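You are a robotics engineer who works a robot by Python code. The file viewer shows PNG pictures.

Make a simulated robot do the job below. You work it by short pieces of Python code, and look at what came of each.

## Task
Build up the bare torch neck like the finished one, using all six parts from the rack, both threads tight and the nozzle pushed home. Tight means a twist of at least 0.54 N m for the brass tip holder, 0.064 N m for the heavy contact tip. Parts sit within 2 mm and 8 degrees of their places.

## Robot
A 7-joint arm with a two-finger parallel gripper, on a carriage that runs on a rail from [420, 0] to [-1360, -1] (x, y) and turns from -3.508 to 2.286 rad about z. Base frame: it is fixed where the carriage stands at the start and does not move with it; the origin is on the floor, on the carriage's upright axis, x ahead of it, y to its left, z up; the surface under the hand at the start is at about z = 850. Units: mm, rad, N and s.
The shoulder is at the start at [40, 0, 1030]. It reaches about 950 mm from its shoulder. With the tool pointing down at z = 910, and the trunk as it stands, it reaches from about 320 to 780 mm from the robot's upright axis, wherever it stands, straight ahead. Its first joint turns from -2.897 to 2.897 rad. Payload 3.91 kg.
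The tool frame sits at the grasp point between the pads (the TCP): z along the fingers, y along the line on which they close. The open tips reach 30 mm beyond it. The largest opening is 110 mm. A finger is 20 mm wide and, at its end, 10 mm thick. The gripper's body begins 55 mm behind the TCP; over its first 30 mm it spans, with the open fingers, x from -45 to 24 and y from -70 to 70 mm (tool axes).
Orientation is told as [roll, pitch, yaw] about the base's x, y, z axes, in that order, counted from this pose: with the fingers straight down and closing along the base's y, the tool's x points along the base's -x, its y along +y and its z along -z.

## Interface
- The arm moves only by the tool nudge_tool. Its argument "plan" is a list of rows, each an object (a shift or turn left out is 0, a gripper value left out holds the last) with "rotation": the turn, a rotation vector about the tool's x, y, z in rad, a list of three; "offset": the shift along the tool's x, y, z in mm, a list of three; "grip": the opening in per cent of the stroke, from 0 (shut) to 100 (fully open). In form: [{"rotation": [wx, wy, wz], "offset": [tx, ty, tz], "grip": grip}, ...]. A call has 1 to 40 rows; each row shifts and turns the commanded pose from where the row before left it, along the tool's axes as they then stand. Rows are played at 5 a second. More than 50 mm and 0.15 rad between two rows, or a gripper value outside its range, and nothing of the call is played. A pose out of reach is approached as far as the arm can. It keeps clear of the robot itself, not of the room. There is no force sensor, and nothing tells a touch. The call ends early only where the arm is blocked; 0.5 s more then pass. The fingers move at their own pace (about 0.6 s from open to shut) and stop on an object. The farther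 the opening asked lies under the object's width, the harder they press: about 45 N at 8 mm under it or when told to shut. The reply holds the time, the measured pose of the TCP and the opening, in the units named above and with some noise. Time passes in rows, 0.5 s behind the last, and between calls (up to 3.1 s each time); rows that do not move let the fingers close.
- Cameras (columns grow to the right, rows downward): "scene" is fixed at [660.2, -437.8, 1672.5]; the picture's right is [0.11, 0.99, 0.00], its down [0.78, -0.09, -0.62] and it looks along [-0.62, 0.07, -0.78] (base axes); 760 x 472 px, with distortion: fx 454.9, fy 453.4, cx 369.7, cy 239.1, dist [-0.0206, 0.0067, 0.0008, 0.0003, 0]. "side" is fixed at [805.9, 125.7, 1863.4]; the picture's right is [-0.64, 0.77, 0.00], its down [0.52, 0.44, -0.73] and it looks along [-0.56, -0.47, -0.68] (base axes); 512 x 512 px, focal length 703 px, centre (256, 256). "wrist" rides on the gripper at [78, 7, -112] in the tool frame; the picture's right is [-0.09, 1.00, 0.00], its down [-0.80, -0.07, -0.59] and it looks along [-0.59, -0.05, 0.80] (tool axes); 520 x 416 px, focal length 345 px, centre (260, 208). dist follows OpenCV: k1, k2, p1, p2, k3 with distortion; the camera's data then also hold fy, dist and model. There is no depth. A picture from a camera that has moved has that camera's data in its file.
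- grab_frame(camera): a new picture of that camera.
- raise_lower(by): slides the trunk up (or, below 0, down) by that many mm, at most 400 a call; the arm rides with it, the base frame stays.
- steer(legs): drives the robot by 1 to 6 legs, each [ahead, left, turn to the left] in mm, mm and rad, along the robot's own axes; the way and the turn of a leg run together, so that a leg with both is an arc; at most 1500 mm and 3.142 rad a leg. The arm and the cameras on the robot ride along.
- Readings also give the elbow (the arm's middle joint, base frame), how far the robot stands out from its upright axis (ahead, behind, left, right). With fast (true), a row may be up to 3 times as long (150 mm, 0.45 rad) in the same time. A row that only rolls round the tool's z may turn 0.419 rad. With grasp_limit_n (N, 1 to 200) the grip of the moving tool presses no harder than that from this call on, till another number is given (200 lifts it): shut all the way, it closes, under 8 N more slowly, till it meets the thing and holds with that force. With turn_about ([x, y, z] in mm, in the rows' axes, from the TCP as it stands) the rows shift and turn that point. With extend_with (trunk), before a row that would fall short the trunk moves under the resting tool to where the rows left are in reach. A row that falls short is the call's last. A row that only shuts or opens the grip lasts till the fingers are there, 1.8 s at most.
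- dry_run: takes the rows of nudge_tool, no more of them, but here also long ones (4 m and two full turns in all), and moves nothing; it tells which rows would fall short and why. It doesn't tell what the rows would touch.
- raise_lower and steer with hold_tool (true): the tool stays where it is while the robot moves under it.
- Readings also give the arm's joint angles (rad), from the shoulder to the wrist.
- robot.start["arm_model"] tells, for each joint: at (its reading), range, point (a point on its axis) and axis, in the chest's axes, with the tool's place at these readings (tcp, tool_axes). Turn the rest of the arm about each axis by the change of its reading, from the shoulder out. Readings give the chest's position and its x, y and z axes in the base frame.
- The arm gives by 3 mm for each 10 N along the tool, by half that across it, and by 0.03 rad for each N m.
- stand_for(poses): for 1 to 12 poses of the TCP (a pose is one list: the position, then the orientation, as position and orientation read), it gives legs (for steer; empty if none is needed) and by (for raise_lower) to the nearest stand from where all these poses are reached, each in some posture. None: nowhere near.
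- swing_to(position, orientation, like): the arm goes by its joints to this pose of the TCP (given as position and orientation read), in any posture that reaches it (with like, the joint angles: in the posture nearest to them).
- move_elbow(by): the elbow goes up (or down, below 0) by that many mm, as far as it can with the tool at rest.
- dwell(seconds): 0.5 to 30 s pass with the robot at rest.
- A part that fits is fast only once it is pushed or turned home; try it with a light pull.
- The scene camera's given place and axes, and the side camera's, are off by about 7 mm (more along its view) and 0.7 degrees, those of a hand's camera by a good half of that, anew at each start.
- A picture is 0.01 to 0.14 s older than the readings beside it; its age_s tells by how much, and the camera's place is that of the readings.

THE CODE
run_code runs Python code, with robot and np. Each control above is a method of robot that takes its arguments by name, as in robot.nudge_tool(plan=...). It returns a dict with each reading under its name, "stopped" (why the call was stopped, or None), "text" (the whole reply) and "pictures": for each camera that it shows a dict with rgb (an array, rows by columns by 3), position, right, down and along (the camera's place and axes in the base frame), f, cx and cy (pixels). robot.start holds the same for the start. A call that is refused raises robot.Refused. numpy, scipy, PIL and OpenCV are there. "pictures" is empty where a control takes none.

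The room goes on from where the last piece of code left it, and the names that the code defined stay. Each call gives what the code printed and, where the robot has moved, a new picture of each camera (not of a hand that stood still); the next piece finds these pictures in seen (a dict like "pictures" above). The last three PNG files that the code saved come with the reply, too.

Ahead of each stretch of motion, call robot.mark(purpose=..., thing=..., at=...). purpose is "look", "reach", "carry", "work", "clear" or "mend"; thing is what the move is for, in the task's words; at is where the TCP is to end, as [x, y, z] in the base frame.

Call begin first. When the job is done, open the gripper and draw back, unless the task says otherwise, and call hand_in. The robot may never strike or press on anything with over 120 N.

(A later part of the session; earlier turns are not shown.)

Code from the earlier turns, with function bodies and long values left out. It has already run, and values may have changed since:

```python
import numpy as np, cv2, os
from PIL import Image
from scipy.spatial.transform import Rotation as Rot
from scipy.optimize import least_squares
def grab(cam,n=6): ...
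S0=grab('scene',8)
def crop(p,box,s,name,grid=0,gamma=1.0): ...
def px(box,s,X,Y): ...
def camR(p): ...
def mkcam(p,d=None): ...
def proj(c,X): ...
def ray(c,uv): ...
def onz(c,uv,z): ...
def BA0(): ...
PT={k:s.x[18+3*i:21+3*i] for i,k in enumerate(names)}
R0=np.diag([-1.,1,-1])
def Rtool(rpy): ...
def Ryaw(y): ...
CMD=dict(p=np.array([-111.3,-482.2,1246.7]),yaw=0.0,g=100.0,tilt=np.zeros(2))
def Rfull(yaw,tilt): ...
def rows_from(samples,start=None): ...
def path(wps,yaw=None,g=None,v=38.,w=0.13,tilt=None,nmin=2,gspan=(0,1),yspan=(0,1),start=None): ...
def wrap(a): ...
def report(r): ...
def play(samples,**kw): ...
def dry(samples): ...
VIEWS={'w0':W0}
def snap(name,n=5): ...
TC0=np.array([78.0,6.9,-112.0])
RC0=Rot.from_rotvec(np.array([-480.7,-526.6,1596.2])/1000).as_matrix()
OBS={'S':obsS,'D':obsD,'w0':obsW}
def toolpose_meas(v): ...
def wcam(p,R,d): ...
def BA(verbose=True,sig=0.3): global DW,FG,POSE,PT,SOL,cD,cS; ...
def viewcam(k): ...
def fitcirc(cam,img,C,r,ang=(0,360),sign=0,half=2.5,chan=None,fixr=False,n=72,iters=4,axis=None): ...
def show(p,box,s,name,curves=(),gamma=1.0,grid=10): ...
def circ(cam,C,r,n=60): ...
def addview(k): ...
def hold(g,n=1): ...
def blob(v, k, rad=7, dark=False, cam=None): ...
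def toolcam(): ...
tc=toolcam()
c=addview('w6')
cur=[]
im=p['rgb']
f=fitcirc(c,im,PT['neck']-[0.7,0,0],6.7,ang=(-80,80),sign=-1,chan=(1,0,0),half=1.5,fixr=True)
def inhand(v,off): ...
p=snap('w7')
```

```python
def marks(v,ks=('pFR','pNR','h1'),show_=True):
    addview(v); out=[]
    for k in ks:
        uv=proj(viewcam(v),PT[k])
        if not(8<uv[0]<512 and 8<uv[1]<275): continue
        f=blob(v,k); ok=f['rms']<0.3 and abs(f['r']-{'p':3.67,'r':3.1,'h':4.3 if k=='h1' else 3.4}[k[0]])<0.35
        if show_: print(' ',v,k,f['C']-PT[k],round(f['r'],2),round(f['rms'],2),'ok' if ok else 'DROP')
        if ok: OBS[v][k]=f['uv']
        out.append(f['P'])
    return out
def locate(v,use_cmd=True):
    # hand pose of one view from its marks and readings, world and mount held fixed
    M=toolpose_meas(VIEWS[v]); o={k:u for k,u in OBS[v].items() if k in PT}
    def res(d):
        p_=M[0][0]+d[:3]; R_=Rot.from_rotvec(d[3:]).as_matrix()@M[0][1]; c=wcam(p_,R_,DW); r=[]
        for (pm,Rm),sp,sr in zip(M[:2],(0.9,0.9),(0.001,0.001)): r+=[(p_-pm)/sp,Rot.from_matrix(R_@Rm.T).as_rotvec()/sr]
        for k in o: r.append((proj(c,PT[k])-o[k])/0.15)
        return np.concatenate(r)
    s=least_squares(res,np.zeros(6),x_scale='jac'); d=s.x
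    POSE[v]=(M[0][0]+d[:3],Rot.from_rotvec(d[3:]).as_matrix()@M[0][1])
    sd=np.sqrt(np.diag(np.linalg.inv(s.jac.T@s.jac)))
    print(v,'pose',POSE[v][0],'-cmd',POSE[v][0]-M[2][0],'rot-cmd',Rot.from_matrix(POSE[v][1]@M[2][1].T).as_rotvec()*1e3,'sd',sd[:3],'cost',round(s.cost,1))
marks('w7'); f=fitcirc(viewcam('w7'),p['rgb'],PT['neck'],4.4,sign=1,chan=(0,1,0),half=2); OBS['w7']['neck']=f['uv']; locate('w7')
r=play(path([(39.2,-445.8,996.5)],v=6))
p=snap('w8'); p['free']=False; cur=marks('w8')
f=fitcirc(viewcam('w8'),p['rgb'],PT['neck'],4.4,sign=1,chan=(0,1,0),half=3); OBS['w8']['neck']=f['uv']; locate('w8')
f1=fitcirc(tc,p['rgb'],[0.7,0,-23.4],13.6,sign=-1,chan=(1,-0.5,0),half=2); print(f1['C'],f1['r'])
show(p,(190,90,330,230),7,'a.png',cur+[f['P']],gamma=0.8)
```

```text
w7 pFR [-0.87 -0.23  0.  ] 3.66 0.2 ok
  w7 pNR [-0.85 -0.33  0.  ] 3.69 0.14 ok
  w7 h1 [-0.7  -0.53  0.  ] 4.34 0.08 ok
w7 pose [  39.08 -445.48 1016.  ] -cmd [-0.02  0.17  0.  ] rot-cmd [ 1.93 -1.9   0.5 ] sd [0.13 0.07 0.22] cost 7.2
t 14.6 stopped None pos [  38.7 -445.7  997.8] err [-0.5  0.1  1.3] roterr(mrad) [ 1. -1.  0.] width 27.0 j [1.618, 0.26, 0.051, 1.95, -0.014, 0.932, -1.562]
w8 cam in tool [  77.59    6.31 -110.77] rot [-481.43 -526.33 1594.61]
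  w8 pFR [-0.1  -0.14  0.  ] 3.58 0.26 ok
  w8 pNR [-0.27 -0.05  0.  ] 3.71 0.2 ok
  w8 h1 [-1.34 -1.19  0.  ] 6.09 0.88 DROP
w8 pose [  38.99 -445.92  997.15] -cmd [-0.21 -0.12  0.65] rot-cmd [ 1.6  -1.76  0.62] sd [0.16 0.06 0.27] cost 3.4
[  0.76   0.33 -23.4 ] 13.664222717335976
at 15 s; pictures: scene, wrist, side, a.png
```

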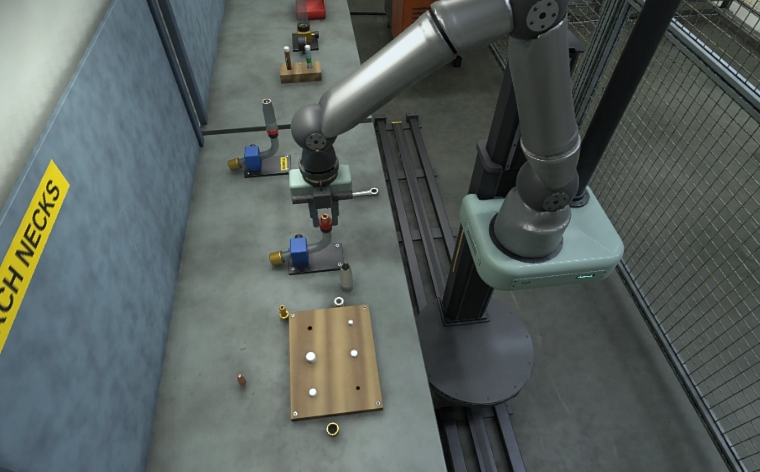

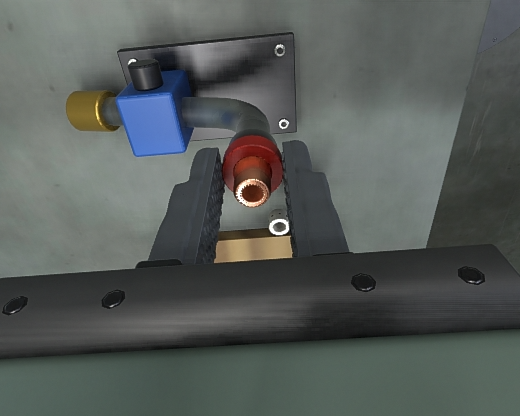

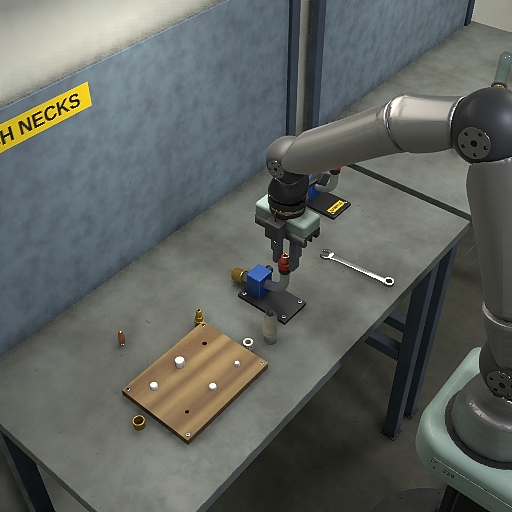

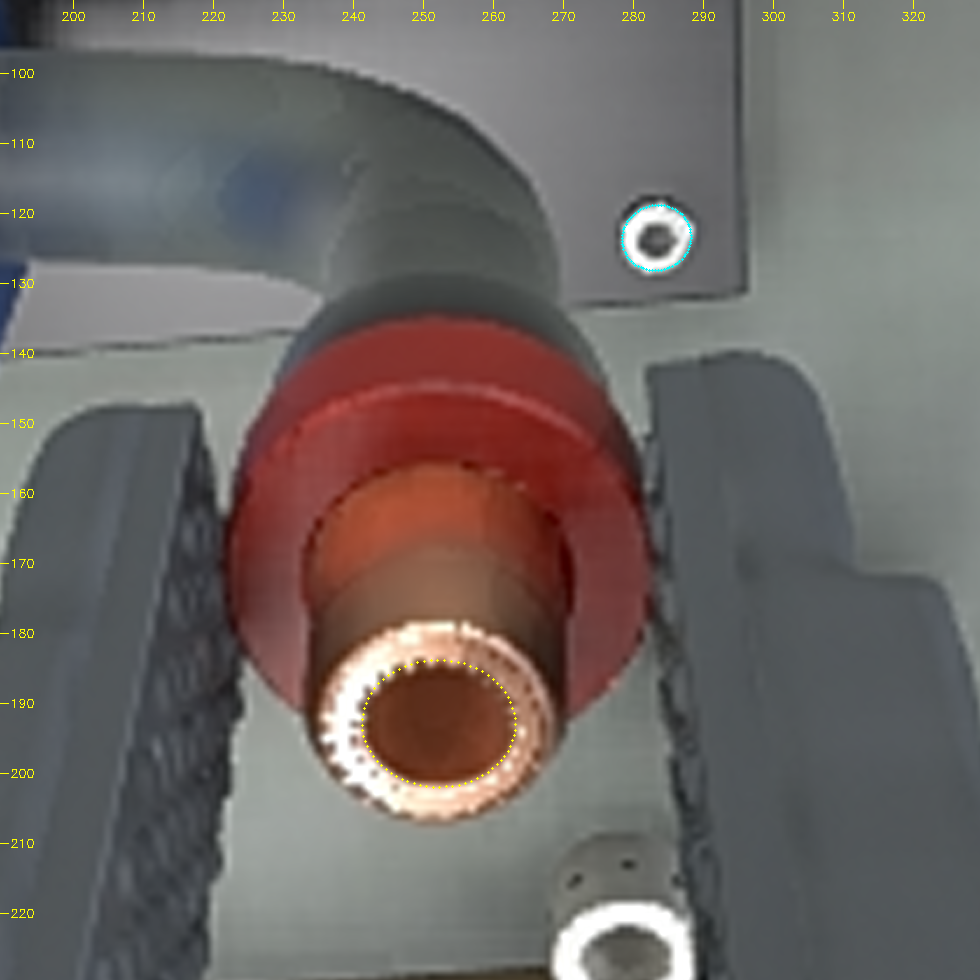

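```python
robot.mark(purpose='work',thing='red insulator ring',at=[39.2,-445.8,995])
r=play(path([(39.2,-445.8,994.8)],nmin=1))
p=snap('w9'); p['free']=False; cur=marks('w9',('pFR','pNR'))
f=fitcirc(viewcam('w9'),p['rgb'],PT['neck'],4.4,sign=1,chan=(0,1,0),half=3); OBS['w9']['neck']=f['uv']; locate('w9')
f1=fitcirc(tc,p['rgb'],[0.7,0,-23.4],13.6,sign=-1,chan=(1,-0.5,0),half=2); print(f1['C'],f1['r'])
```

```text
t 15.0 stopped None pos [  38.7 -445.6  997.8] err [-0.5  0.2  3. ] roterr(mrad) [-3. -2.  2.] width 27.0 j [1.618, 0.258, 0.051, 1.951, -0.014, 0.929, -1.562]
w9 cam in tool [  78.06    7.32 -111.48] rot [-481.11 -527.41 1598.95]
  w9 pFR [-0.07  0.03  0.  ] 3.65 0.38 DROP
  w9 pNR [-0.25  0.1   0.  ] 3.71 0.16 ok
w9 pose [  38.85 -445.76  997.35] -cmd [-0.35  0.04  2.55] rot-cmd [-2.1  -2.83  0.65] sd [0.26 0.06 0.4 ] cost 4.2
[  0.76   0.31 -23.4 ] 13.65799553901963
at 15 s; pictures: scene, wrist, side
```

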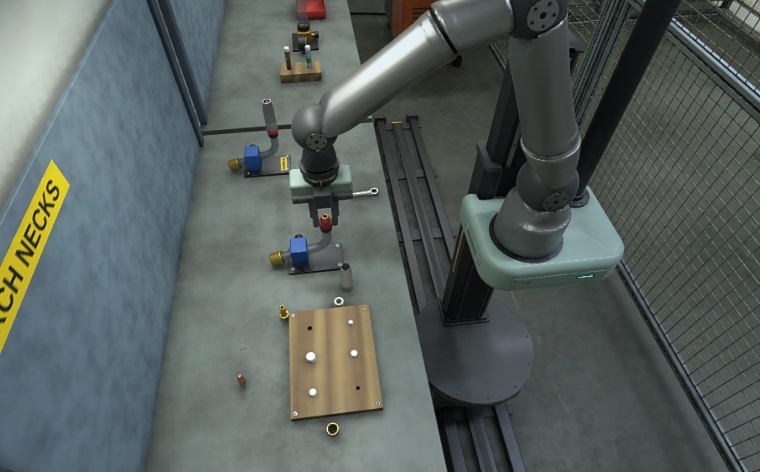

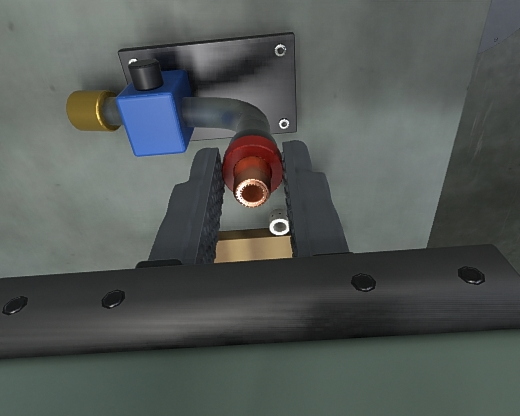

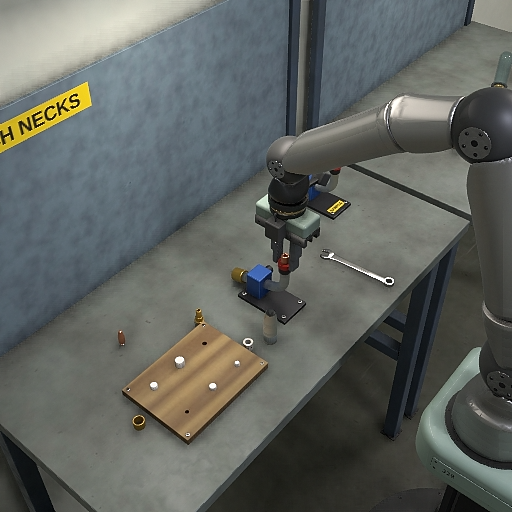

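```python
RING_TOP=973.8
robot.mark(purpose='clear',thing='red insulator ring',at=[39.2,-445.8,1030])
sm=[dict(CMD,p=np.array([39.2,-445.8,997.]),g=36.)]; sm.append(dict(sm[-1]))
r=play(sm)
robot.mark(purpose='reach',thing='brass sleeve',at=[409.5,-464.3,886])
r=play(path([(41,-445.8,1028),(120,-450,1045),(330,-460,975),(409,-464.3,925)],g=35))
p=snap('w10'); c=addview('w10')
show(p,(160,20,360,220),5,'a.png',[circ(c,PT['slv'],11)],gamma=0.8)
```

```text
t 15.6 stopped None pos [  37.5 -444.8  996.6] err [-1.7  1.  -0.4] roterr(mrad) [-2. -2.  2.] width 39.7 j [1.618, 0.258, 0.051, 1.955, -0.014, 0.925, -1.562]
t 19.0 stopped None pos [ 407.6 -464.1  924.8] err [-1.4  0.2 -0.2] roterr(mrad) [ 3.    6.   -0.01] width 38.9 j [1.016, 0.702, 0.178, 1.464, -0.14, 0.991, -0.801]
w10 cam in tool [  77.87    8.23 -110.81] rot [-482.13 -526.95 1597.18]
at 19 s; pictures: scene, wrist, side, a.png
```

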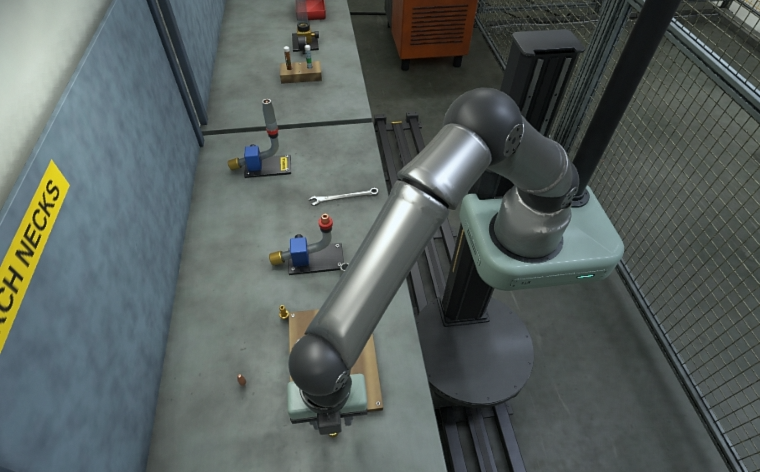

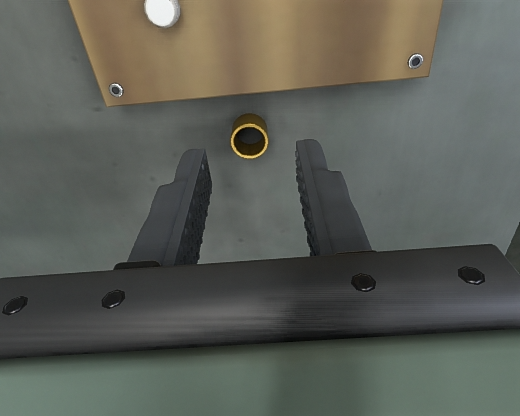

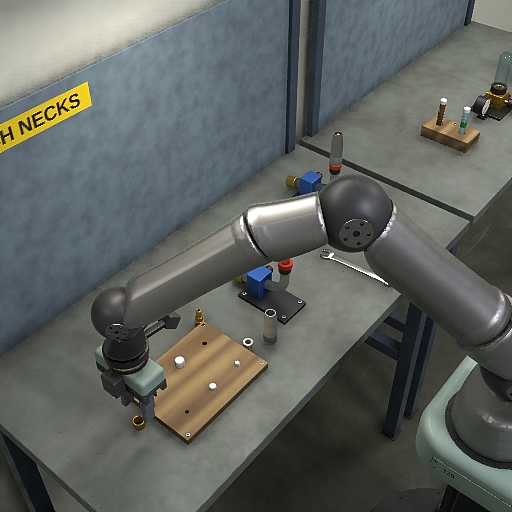

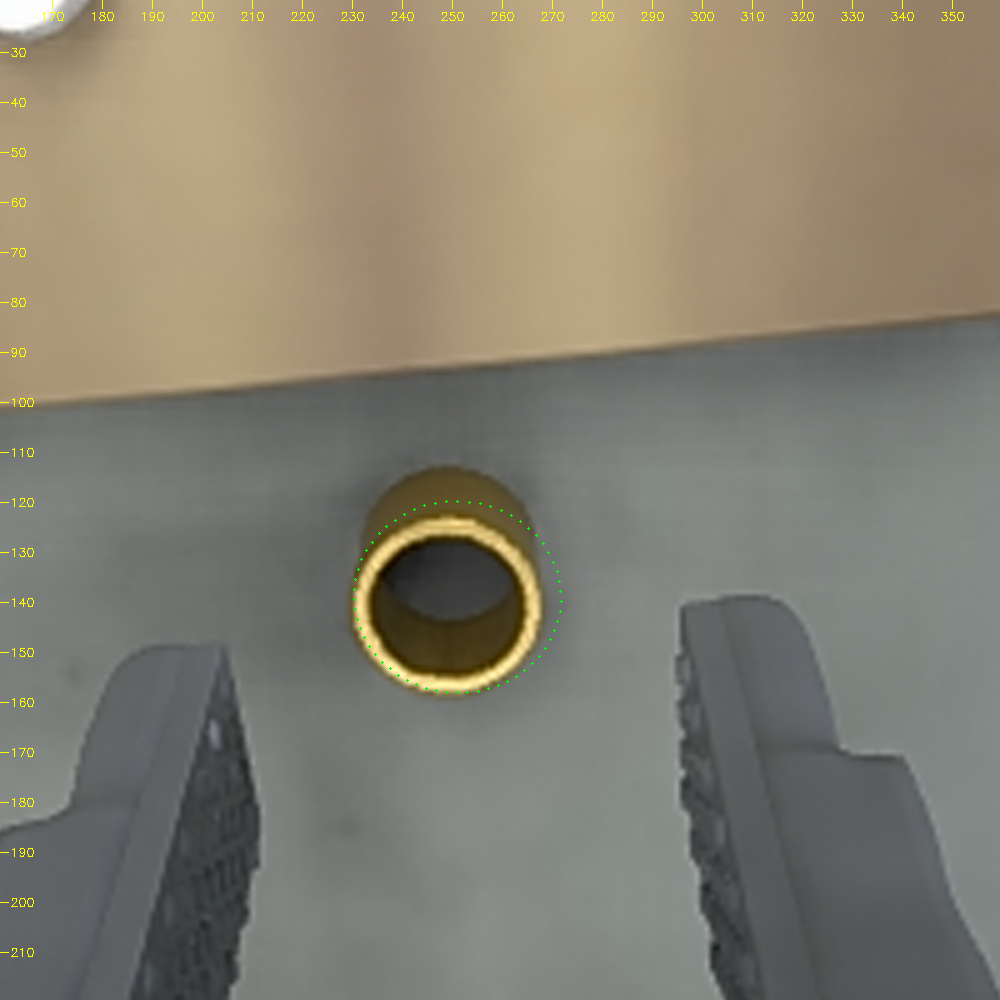

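```python
im=p['rgb']; cur=[]
for k,uv in (('rC',(116.5,90)),('rD',(416,61))):
    f=fitcirc(c,im,onz(c,uv,PT[k][2]),1.7,sign=1,half=1.5); print(k,f['C'],f['r'],f['rms']); OBS['w10'][k]=f['uv']; cur.append(f['P'])
C=onz(c,(249.2,140.5),PT['slv'][2])
f1=fitcirc(c,im,C,10,sign=-1,chan=(1,0,0),half=1.5); f2=fitcirc(c,im,C,8.3,sign=1,chan=(1,0,0),half=1.5)
print(f1['C'],f1['r'],f1['rms'],f2['C'],f2['r'],f2['rms']); OBS['w10']['slv']=(f1['uv']+f2['uv'])/2
show(p,(100,40,430,170),3.5,'a.png',cur+[f1['P'],f2['P']],gamma=0.8)
BA(False); print(PT['slv'],PT['neck'],PT['red'],POSE['w10'][0])
c=viewcam('w10')
f1=fitcirc(c,im,PT['slv'],10,sign=-1,chan=(1,0,0),half=1.5); print(f1['C'],f1['r'])
for z in (849,851,853):
    f=fitcirc(c,im,[*PT['slv'][:2],z],10,ang=(125,235),sign=-1,chan=(1,0,-1),half=3,fixr=True); print(z,f['C'],f['rms'])
```

```text
rC [ 377.61 -527.49  864.99] 2.1092122044702015 0.5577085221650193
rD [ 377.13 -384.1   865.06] 2.2839937172253806 0.540347956395127
[ 410.41 -465.72  865.56] 9.893031617823157 0.21170356028543216 [ 410.48 -465.71  865.56] 8.442852551646427 0.16269086521105552
cost 77.8 n 285 DW [-0.78  2.55  1.49  3.77  5.77  5.61] sd [0.4  0.24 0.75 1.22 1.3  1.18] fg [-0.33  1.04 -0.03]
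[ 410.39 -465.22  865.37] [  39.96 -445.72  990.16] [ 307.32 -336.56  859.02] [ 408.12 -463.32  924.6 ]
[ 410.37 -465.24  865.37] 9.901899263897096
849 [ 411.04 -465.36  849.  ] 0.08773175947480143
851 [ 410.3  -465.24  851.  ] 0.08900271881209049
853 [ 409.59 -465.13  853.  ] 0.11253456153033968
at 19 s; pictures: a.png
```

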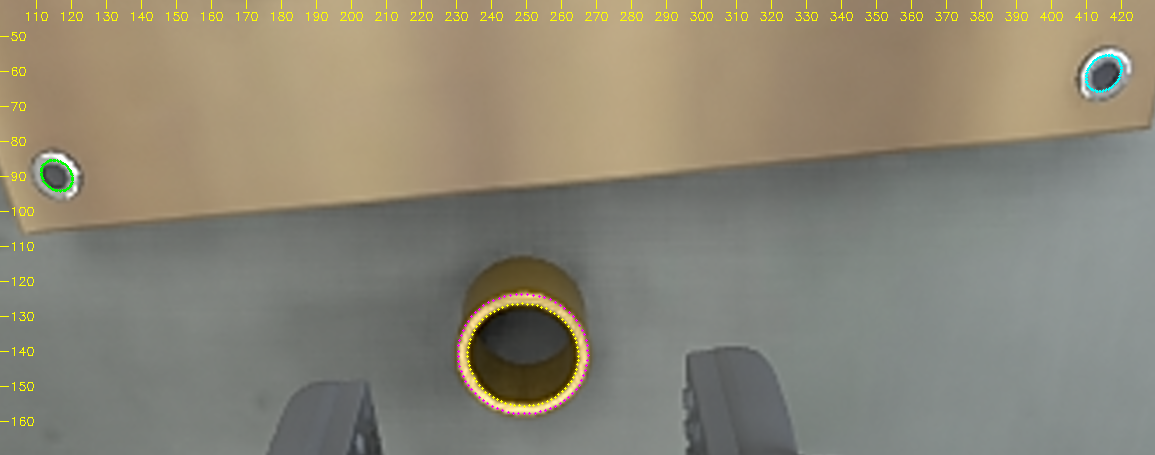

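```python
robot.mark(purpose='reach',thing='brass sleeve',at=[410.6,-465.6,884.5])
sm=path([(410.6,-465.6,900),(410.6,-465.6,884.5)],v=14,g=28)
sm.append(dict(sm[-1])); sm.append(dict(sm[-1],g=0))
r=play(sm)
p=snap('w11'); c=addview('w11'); im=p['rgb']
zt=PT['slv'][2]-POSE['w11'][0][2]
f1=fitcirc(tc,im,[0,0,zt],9.9,sign=-1,chan=(1,0,0),half=3); f2=fitcirc(tc,im,[0,0,zt],8.4,sign=1,chan=(1,0,0),half=3)
print(f1['C'],f1['r'],f1['rms'],f2['C'],f2['r'],f2['rms'])
show(p,(190,100,330,230),7,'a.png',[f1['P'],f2['P']],gamma=0.8)
```

```text
t 21.3 stopped None pos [ 409.7 -465.3  883.4] err [-0.9  0.3 -1.1] roterr(mrad) [-1.  0.  0.] width 19.0 j [1.011, 0.761, 0.169, 1.48, -0.145, 0.913, -0.798]
w11 cam in tool [  77.7     7.89 -111.41] rot [-483.9  -523.22 1597.95]
[  0.11   0.11 -18.33] 9.8516402344967 0.5710670847285829 [  0.07   0.16 -18.33] 8.476043639939885 0.23789820309992823
at 21 s; pictures: scene, wrist, side, a.png
```

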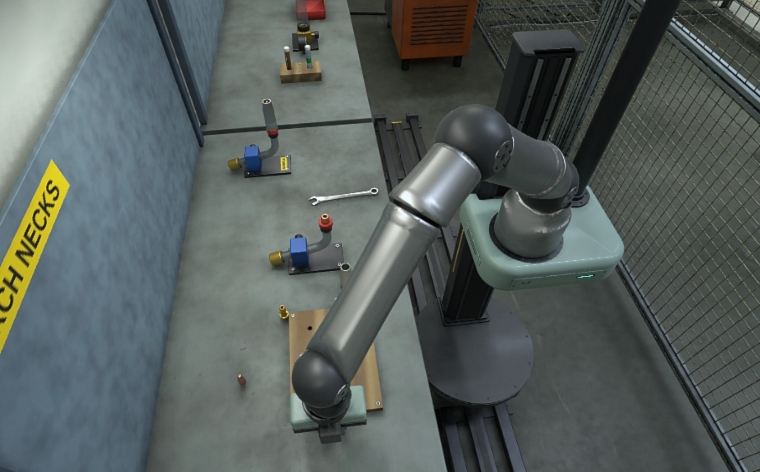

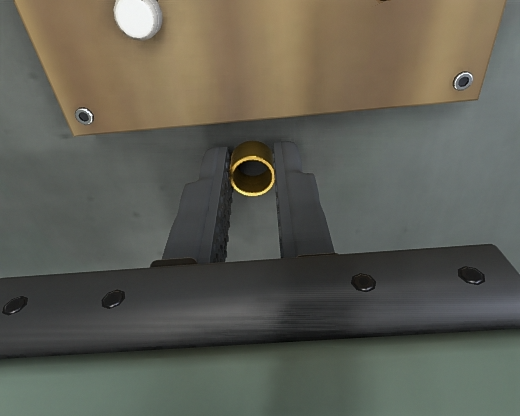

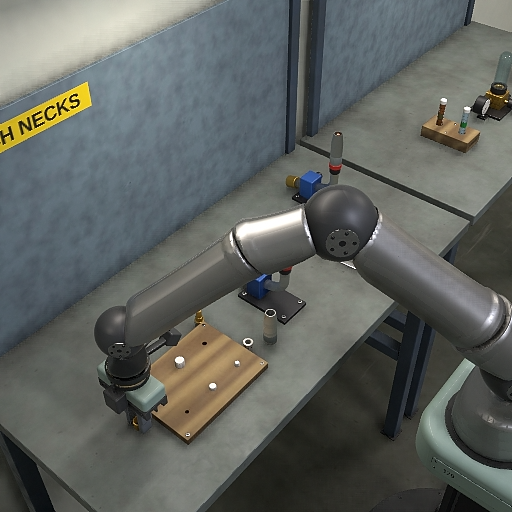

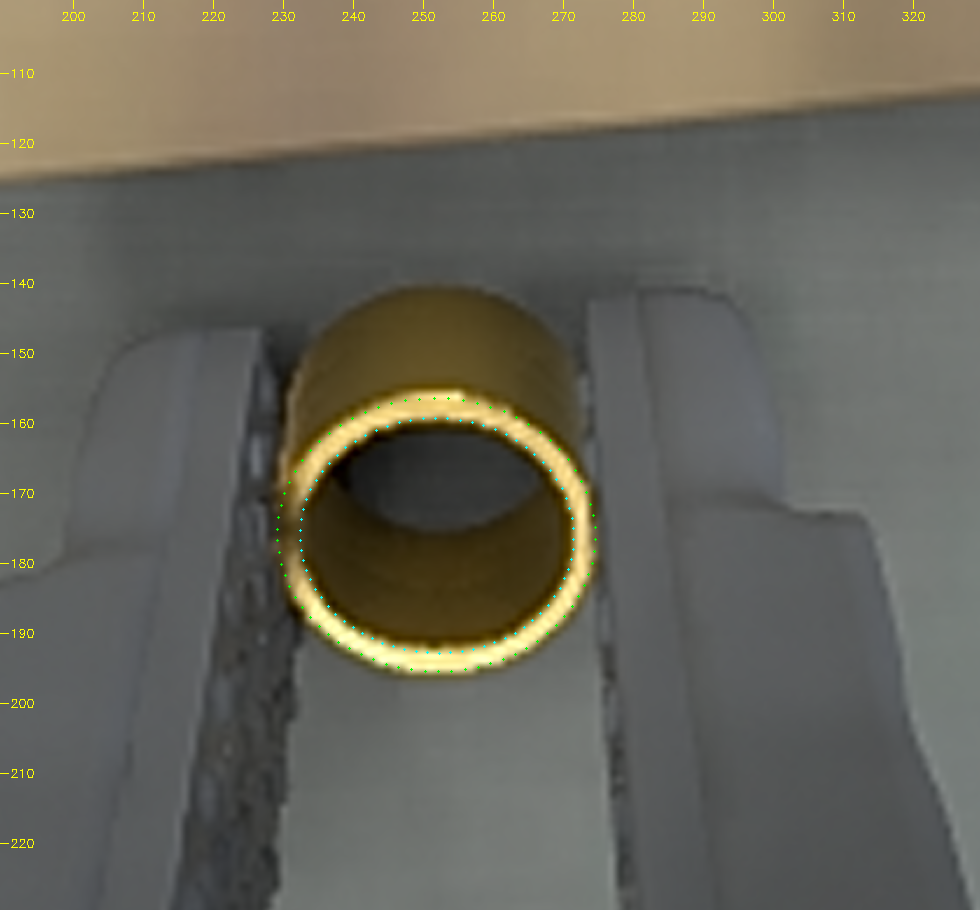

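```python
for k,uv in (('rC',(84.5,116)),('rD',(463,80.5))):
    f=fitcirc(c,im,onz(c,uv,PT[k][2]),2.1,sign=1,half=1.5); OBS['w11'][k]=f['uv']; print(f['C']-PT[k],f['r'],f['rms'])
locate('w11')
robot.mark(purpose='carry',thing='brass sleeve',at=[39.8,-445.7,1007])
sm=path([(406,-465,925),(260,-457,1025),(90,-448,1052),(42,-445.8,1043),(39.8,-445.7,1028)],v=36)
r=play(sm)
p=snap('w12'); cur=marks('w12'); c=viewcam('w12'); im=p['rgb']
f=fitcirc(c,im,PT['dif'],5.7,sign=1,half=3); print(f['C']-PT['dif'],f['r'],f['rms']); OBS['w12']['dif']=f['uv']
locate('w12'); c=viewcam('w12'); tc=toolcam()
zt=PT['slv'][2]-POSE['w11'][0][2]
f2=fitcirc(tc,im,[0,0,zt],8.4,sign=1,chan=(1,0,0),half=3); print(f2['C'],f2['r'],f2['rms'])
print('sleeve bottom',inhand('w12',f2['C']-[0,0,14.6]),'neck',PT['neck'])
show(p,(190,100,330,230),7,'a.png',[f2['P'],circ(c,PT['neck'],6.7),circ(c,[*PT['neck'][:2],RING_TOP],13.6)],gamma=0.8)
```

```text
[-0.17  0.16  0.  ] 2.226807105941943 0.5745050714295049
[-0.38 -0.11  0.  ] 2.3332840888435546 0.6020402050914211
w11 pose [ 410.34 -465.13  883.93] -cmd [-0.26  0.47 -0.57] rot-cmd [ 1.47  0.06 -0.99] sd [0.04 0.05 0.08] cost 8.5
t 24.7 stopped None pos [  39.7 -444.5 1028.6] err [-0.1  1.2  0.6] roterr(mrad) [-1. -2. -0.] width 18.7 j [1.597, 0.222, 0.03, 1.908, -0.007, 1.014, -1.564]
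w12 cam in tool [  77.18    5.89 -110.86] rot [-484.85 -523.13 1597.86]
  w12 pFR [ 0.11 -0.44  0.  ] 3.66 0.19 ok
  w12 pNR [-0.02 -0.3   0.  ] 3.66 0.14 ok
  w12 h1 [ 1.11 -1.28  0.  ] 5.58 1.0 DROP
[-0.21 -1.8   0.  ] 4.7896022923173005 0.6817309153724492
w12 pose [  39.91 -444.47 1028.29] -cmd [0.11 1.23 0.29] rot-cmd [ 1.44 -2.35  2.27] sd [0.16 0.14 0.33] cost 37.5
[  0.1    0.27 -18.56] 8.50179191367639 0.5816520168018465
sleeve bottom [  40.09 -444.15  995.13] neck [  39.96 -445.72  990.16]
at 25 s; pictures: scene, wrist, side, a.png
```

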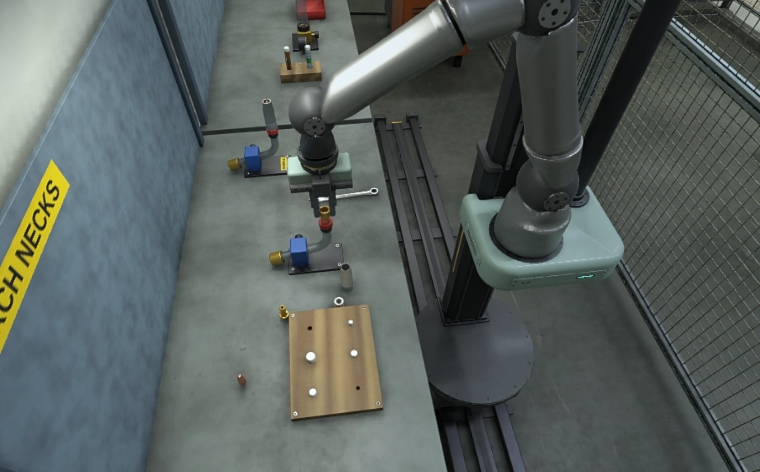

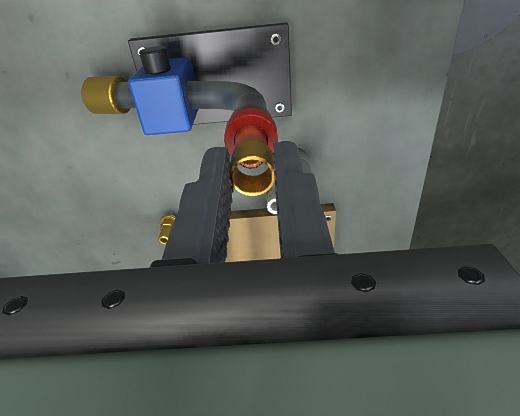

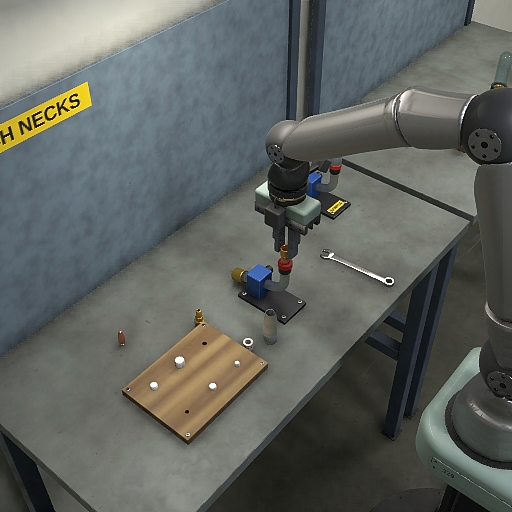

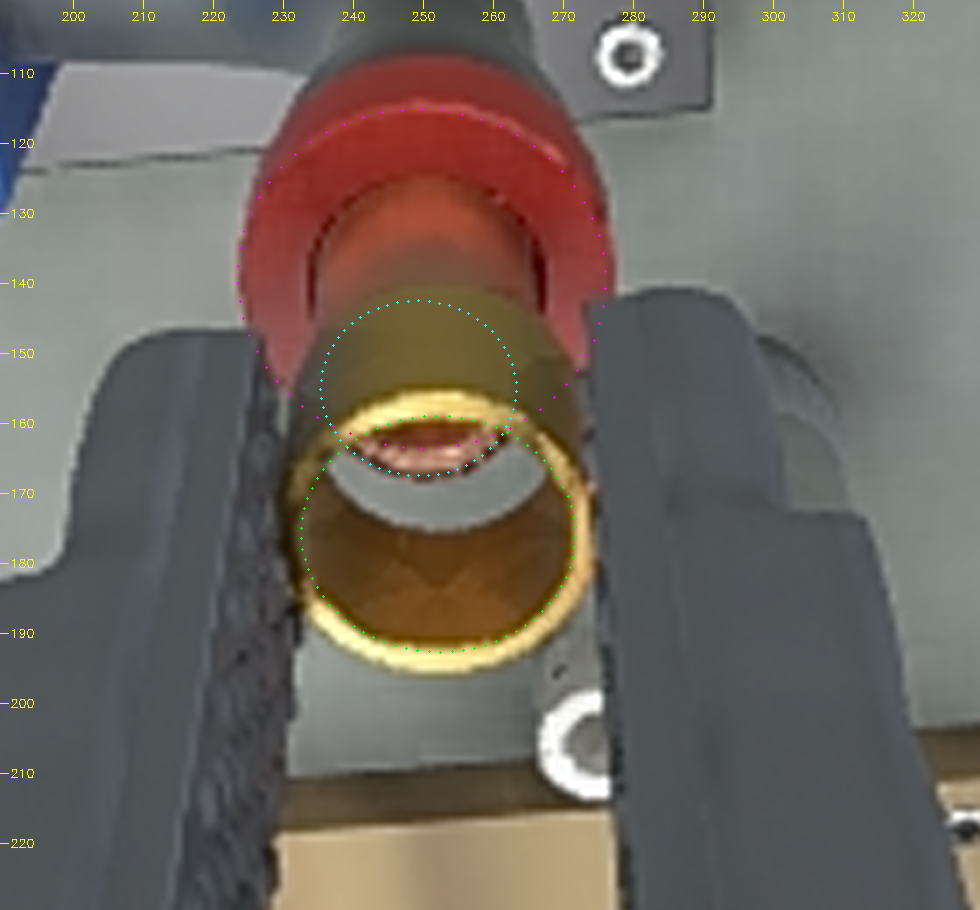

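```python
del OBS['w12']['dif']; locate('w12'); c=viewcam('w12')
f=fitcirc(c,im,[*PT['neck'][:2],RING_TOP],13.6,ang=[(70,110),(250,290)],sign=-1,chan=(1,-1,0),half=2); print('ring sides',f['C'],f['r'],f['rms'])
f=fitcirc(c,im,[*PT['neck'][:2],RING_TOP],8.4,ang=[(80,130),(230,280)],sign=1,chan=(1,0,0),half=1.5); print('ring inner',f['C'],f['r'],f['rms'])
f=fitcirc(c,im,PT['neck']-[0,0,1],7.7,ang=(-45,45),sign=1,chan=(-0.3,1,0.5),half=1.5,fixr=True); print('neck far',f['C'],f['r'],f['rms'])
print('sleeve bottom',inhand('w12',[0.1,0.15,-33.1]),'neck',PT['neck'])
crop(p,(145,200,195,255),14,'a.png',10,gamma=0.8)
```

```text
w12 pose [  39.87 -444.75 1028.24] -cmd [0.07 0.95 0.24] rot-cmd [ 1.5  -2.22 -0.17] sd [0.18 0.14 0.5 ] cost 7.7
ring sides [  38.95 -445.52  973.8 ] 13.83756753190414 0.5965130183566235
ring inner [  39.87 -445.64  973.8 ] 8.923916421967764 0.1300379347192143
neck far [  39.86 -445.66  989.16] 7.7 0.23136226833229478
sleeve bottom [  40.04 -444.55  995.14] neck [  39.96 -445.72  990.16]
at 25 s; pictures: a.png
```

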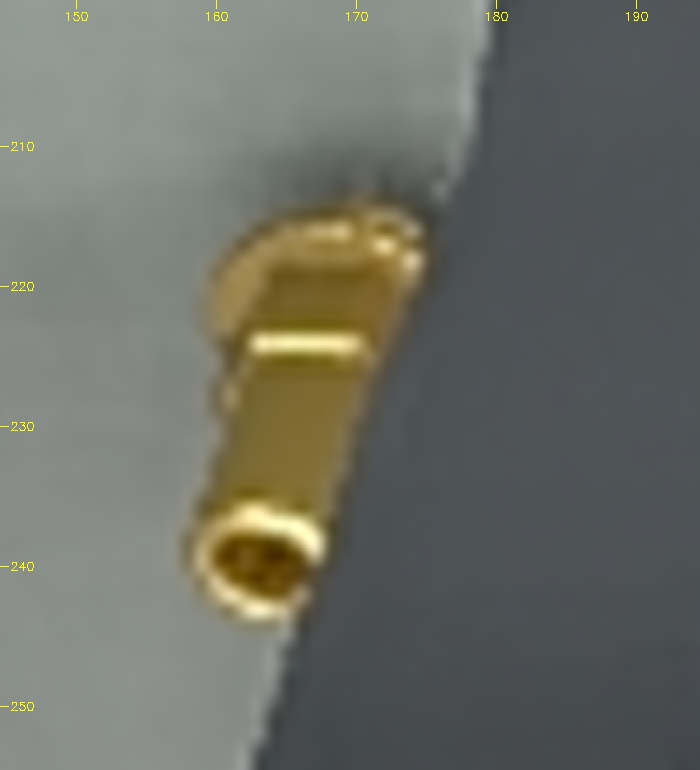

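```python
def zmeas(r):
    q=robot.grab_frame(camera='wrist')['pictures']['wrist']
    R2=camR(q)@RC0.T; p2=q['position']-R2@TC0
    return (np.array(r['position'])+p2)/2
r=play(path([(39.75,-446.2,1025),(39.75,-446.1,1017)],v=3.5))
e=zmeas(r)-CMD['p']; print(e)
if e[2]<2.5:
    r=play(path([(39.75,-445.9,1005)],v=5))
p=snap('w13'); p['free']=False; cur=marks('w13',('pFR','pNR')); im=p['rgb']
f=fitcirc(viewcam('w13'),im,PT['neck'],4.4,sign=1,chan=(0,1,0),half=3); OBS['w13']['neck']=f['uv']; locate('w13')
f2=fitcirc(tc,im,[0,0,zt],9.9,sign=-1,chan=(1,0,0),half=2); print(f2['C'],f2['r'],f2['rms'])
show(p,(190,100,330,230),7,'a.png',[f['P'],f2['P']],gamma=0.8)
```

```text
t 25.9 stopped None pos [  40.  -446.2 1017.4] err [ 0.25 -0.1   0.4 ] roterr(mrad) [-3. -2. -0.] width 18.7 j [1.595, 0.234, 0.028, 1.925, -0.007, 0.983, -1.566]
[-0.28  0.98 -0.1 ]
t 26.8 stopped None pos [  39.7 -445.9 1009.1] err [-0.05  0.    4.1 ] roterr(mrad) [-5.  0. -1.] width 18.7 j [1.593, 0.244, 0.026, 1.939, -0.007, 0.955, -1.564]
w13 cam in tool [  77.71    7.67 -110.24] rot [-483.19 -524.47 1595.71]
  w13 pFR [-0.55 -0.29  0.  ] 3.66 0.21 ok
  w13 pNR [-0.56 -0.27  0.  ] 3.63 0.11 ok
w13 pose [  40.33 -445.29 1008.01] -cmd [0.58 0.61 3.01] rot-cmd [-2.9  -0.83 -0.46] sd [0.17 0.06 0.3 ] cost 6.2
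[  0.11   0.04 -18.56] 9.867208737199563 0.6111218843069507
at 27 s; pictures: scene, wrist, side, a.png
```

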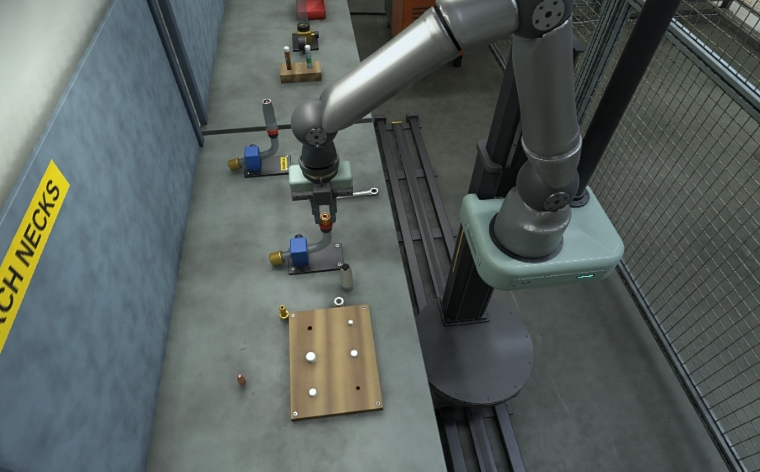

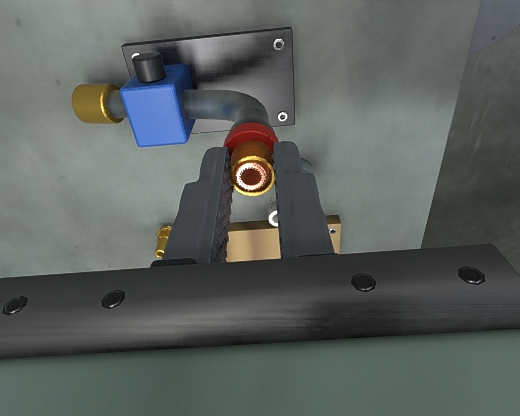

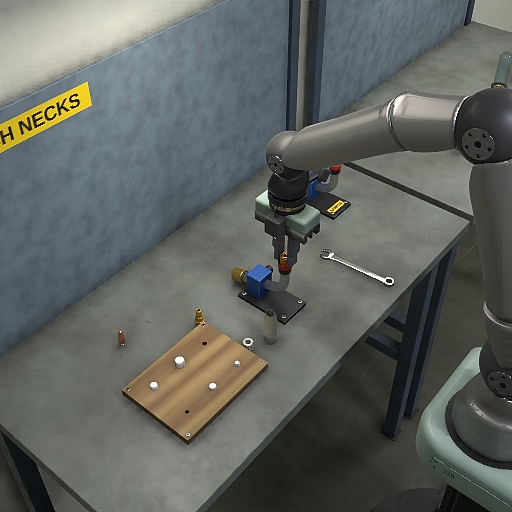

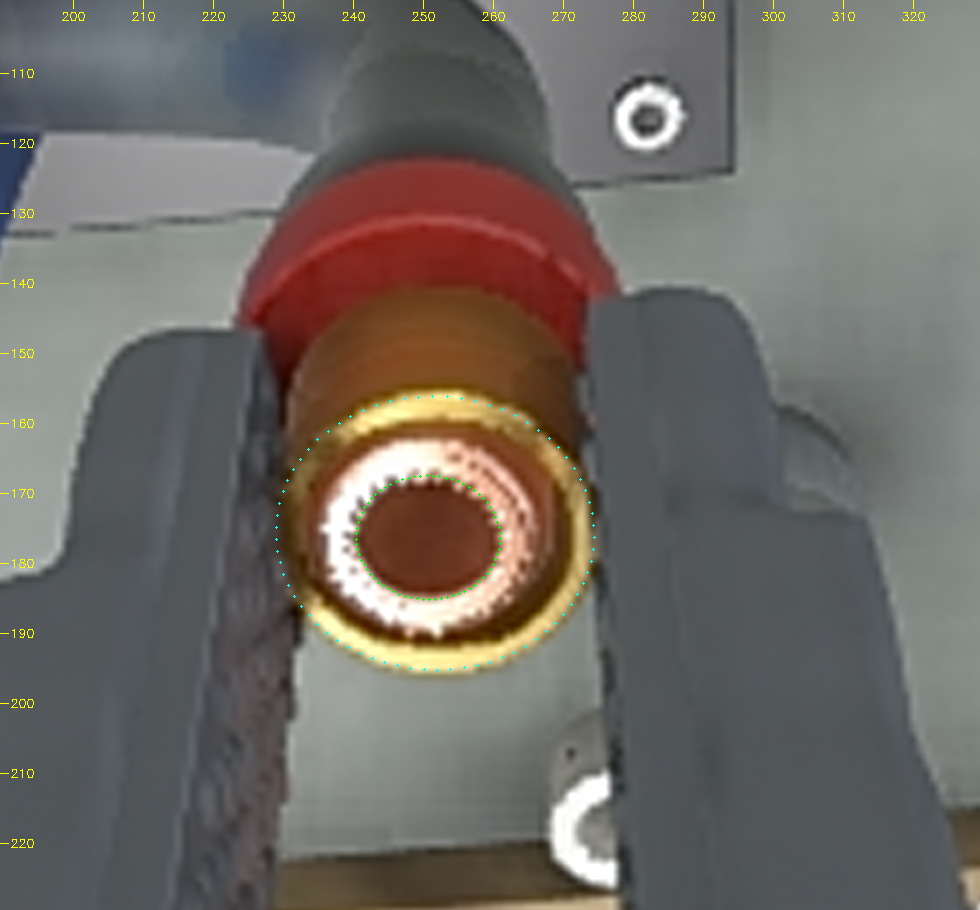

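```python
c=viewcam('w12')
print(PT['hol'],onz(c,(163.3,239.7),PT['hol'][2]))
for z in (870,872,874):
    a=onz(c,(162.4,224),z); b=onz(c,(170.6,224.1),z); m=(a+b)/2-PT['hol']
    print(z,a,b,np.linalg.norm(a-b),np.degrees(np.arctan2(*(b-a)[1::-1])),m)
def hexpts(cam,C,af,a0,z,n=8):
    R_=af/np.sqrt(3); V=np.array([[C[0]+R_*np.cos(a0+np.pi/6+i*np.pi/3),C[1]+R_*np.sin(a0+np.pi/6+i*np.pi/3),z] for i in range(7)])
    return proj(cam,np.concatenate([np.linspace(V[i],V[i+1],n,endpoint=False) for i in range(6)]))
ims=[crop(VIEWS['w13'],(140,215,185,265),11,None,10,gamma=0.8),crop(VIEWS['w0'],(222,197,247,247),11,None,10,gamma=0.8),crop(S0,(270,285,295,335),11,None,10,gamma=.8)]
Image.fromarray(np.hstack(ims)).save('a.png')
```

```text
[ 176.41 -545.61  887.67] [ 176.24 -545.65  887.67]
870 [ 170.74 -549.02  870.  ] [ 171.64 -540.93  870.  ] 8.144246472155729 83.60511910479784 [ -5.22   0.63 -17.67]
872 [ 169.19 -548.18  872.  ] [ 170.09 -540.15  872.  ] 8.083604582095882 83.60511910479786 [ -6.77   1.45 -15.67]
874 [ 167.64 -547.33  874.  ] [ 168.53 -539.36  874.  ] 8.022962692036037 83.6051191047977 [ -8.33   2.26 -13.67]
at 27 s; pictures: a.png
```

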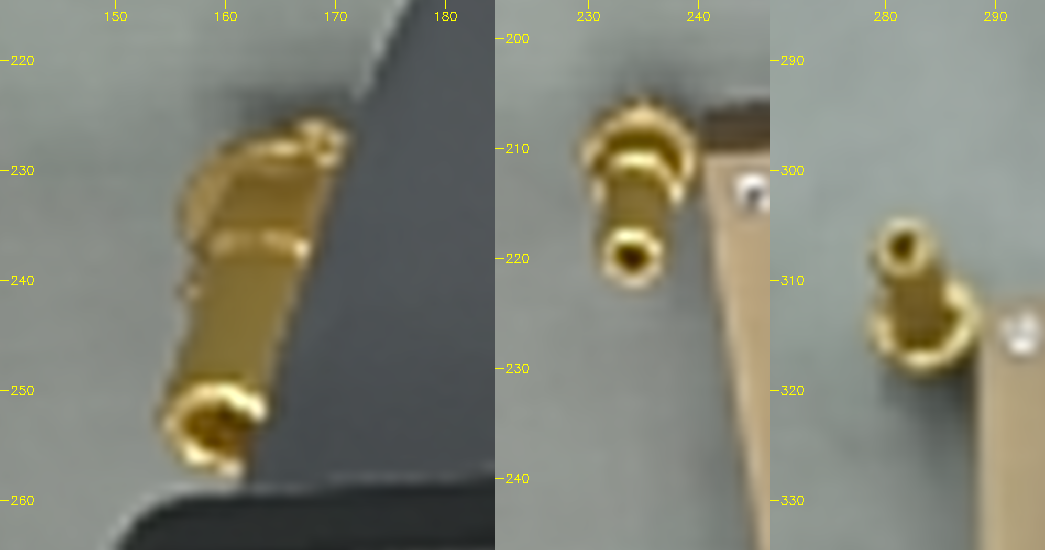

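```python
robot.mark(purpose='clear',thing='brass sleeve',at=[40,-445.7,1030])
sm=[dict(CMD,p=np.array([39.9,-445.7,1007.5]),g=29.)]; sm.append(dict(sm[-1]))
r=play(sm)
robot.mark(purpose='reach',thing='brass tip holder',at=[176.4,-545.6,895])
sm=path([(41,-446.5,1030),(85,-480,1040),(160,-535,985),(176.4,-545.6,935)],yaw=1.459,g=28,w=0.145,yspan=(0.1,0.97))
print(len(sm)); r=play(sm)
p=snap('w14'); c=addview('w14')
show(p,(190,80,330,220),7,'a.png',[circ(c,PT['hol'],4.5)],gamma=0.8)
```

```text
t 27.6 stopped None pos [  39.7 -445.1 1006.8] err [-0.2  0.6 -0.7] roterr(mrad) [-3.  0. -1.] width 31.6 j [1.593, 0.244, 0.026, 1.943, -0.007, 0.953, -1.564]
14
t 30.7 stopped None pos [ 174.1 -542.5  935.3] err [-2.3  3.1  0.3] roterr(mrad) [1.21 1.88 4.  ] width 31.6 j [1.56, 0.627, 0.332, 1.593, -0.234, 0.962, -2.616]
w14 cam in tool [  79.18    6.13 -111.07] rot [-480.06 -528.66 1595.94]
at 31 s; pictures: scene, wrist, side, a.png
```

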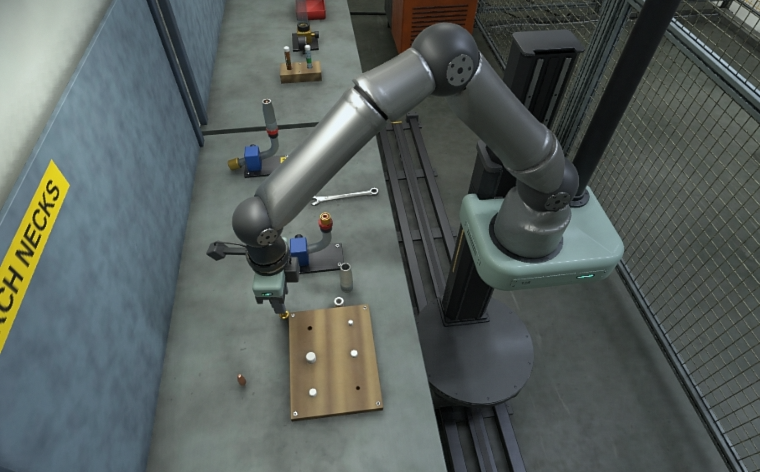

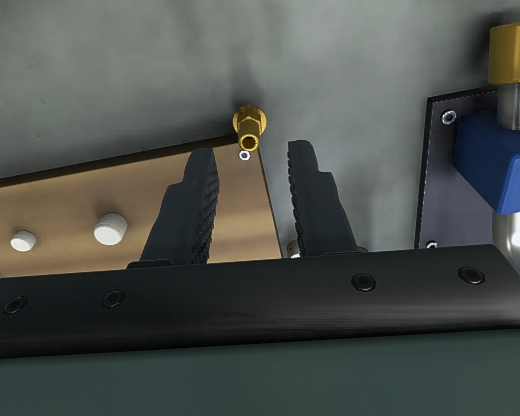

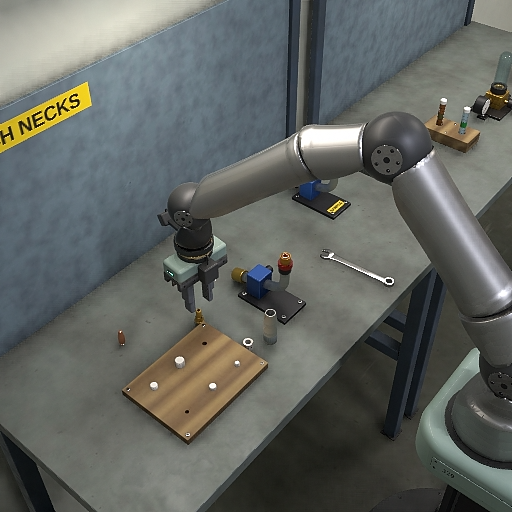

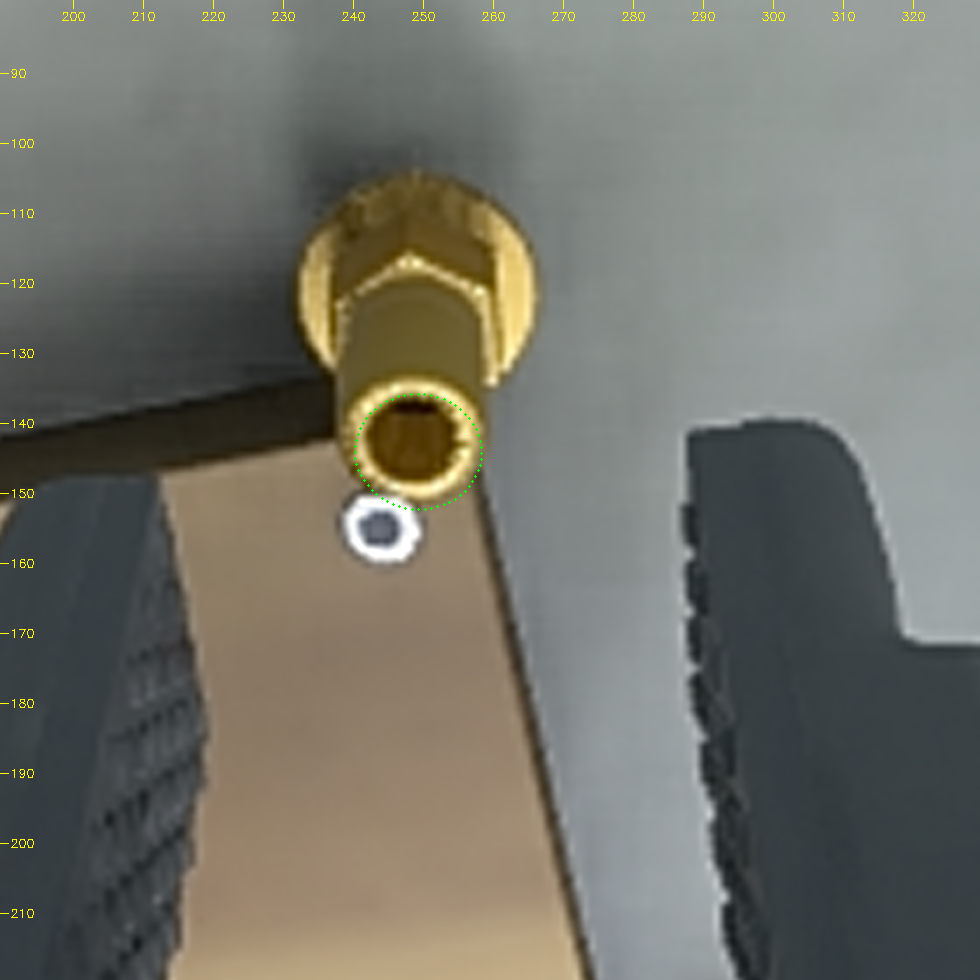

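```python
im=p['rgb']; p['free']=False; cur=[]
print(toolpose_meas(p)[1][0]-CMD['p'])
C=onz(c,(248.5,142.3),PT['hol'][2])
f1=fitcirc(c,im,C,4.7,sign=-1,chan=(1,0,0),half=1.5,ang=(140,400)); f2=fitcirc(c,im,C,3.3,sign=1,chan=(1,0,0),half=1.5)
print(f1['C'],f1['r'],f1['rms'],f2['C'],f2['r'],f2['rms']); OBS['w14']['hol']=f2['uv']; cur+=[f1['P'],f2['P']]
f=fitcirc(c,im,onz(c,(243.9,155),PT['rA'][2]),1.7,sign=1,half=1.5); OBS['w14']['rA']=f['uv']; print(f['C']-PT['rA'],f['r'],f['rms']); cur.append(f['P'])
f=fitcirc(c,im,onz(c,(448.5,117.5),PT['pNL'][2]),3.6,sign=-1,half=1.5); OBS['w14']['pNL']=f['uv']; print(f['C']-PT['pNL'],f['r'],f['rms']); cur.append(f['P'])
for k,rr in (('pegB',8),('peg4',6.5)):
    cur.append(circ(c,PT[k],rr))
show(p,(0,90,500,270),2.4,'a.png',cur,gamma=0.8,grid=20)
crop(p,(0,200,140,260),8,'b.png',10)
```

```text
[-1.43  1.91 -0.56]
[ 176.41 -546.74  887.67] 4.503672777035149 0.4138870246504154 [ 176.54 -546.68  887.67] 3.4389571510631383 0.22710677768472157
[ 0.42 -0.82  0.  ] 1.7634357949555723 0.1105593403899975
[-0.03 -1.    0.  ] 3.8467558445528436 0.17819746386384158
at 31 s; pictures: a.png, b.png
```

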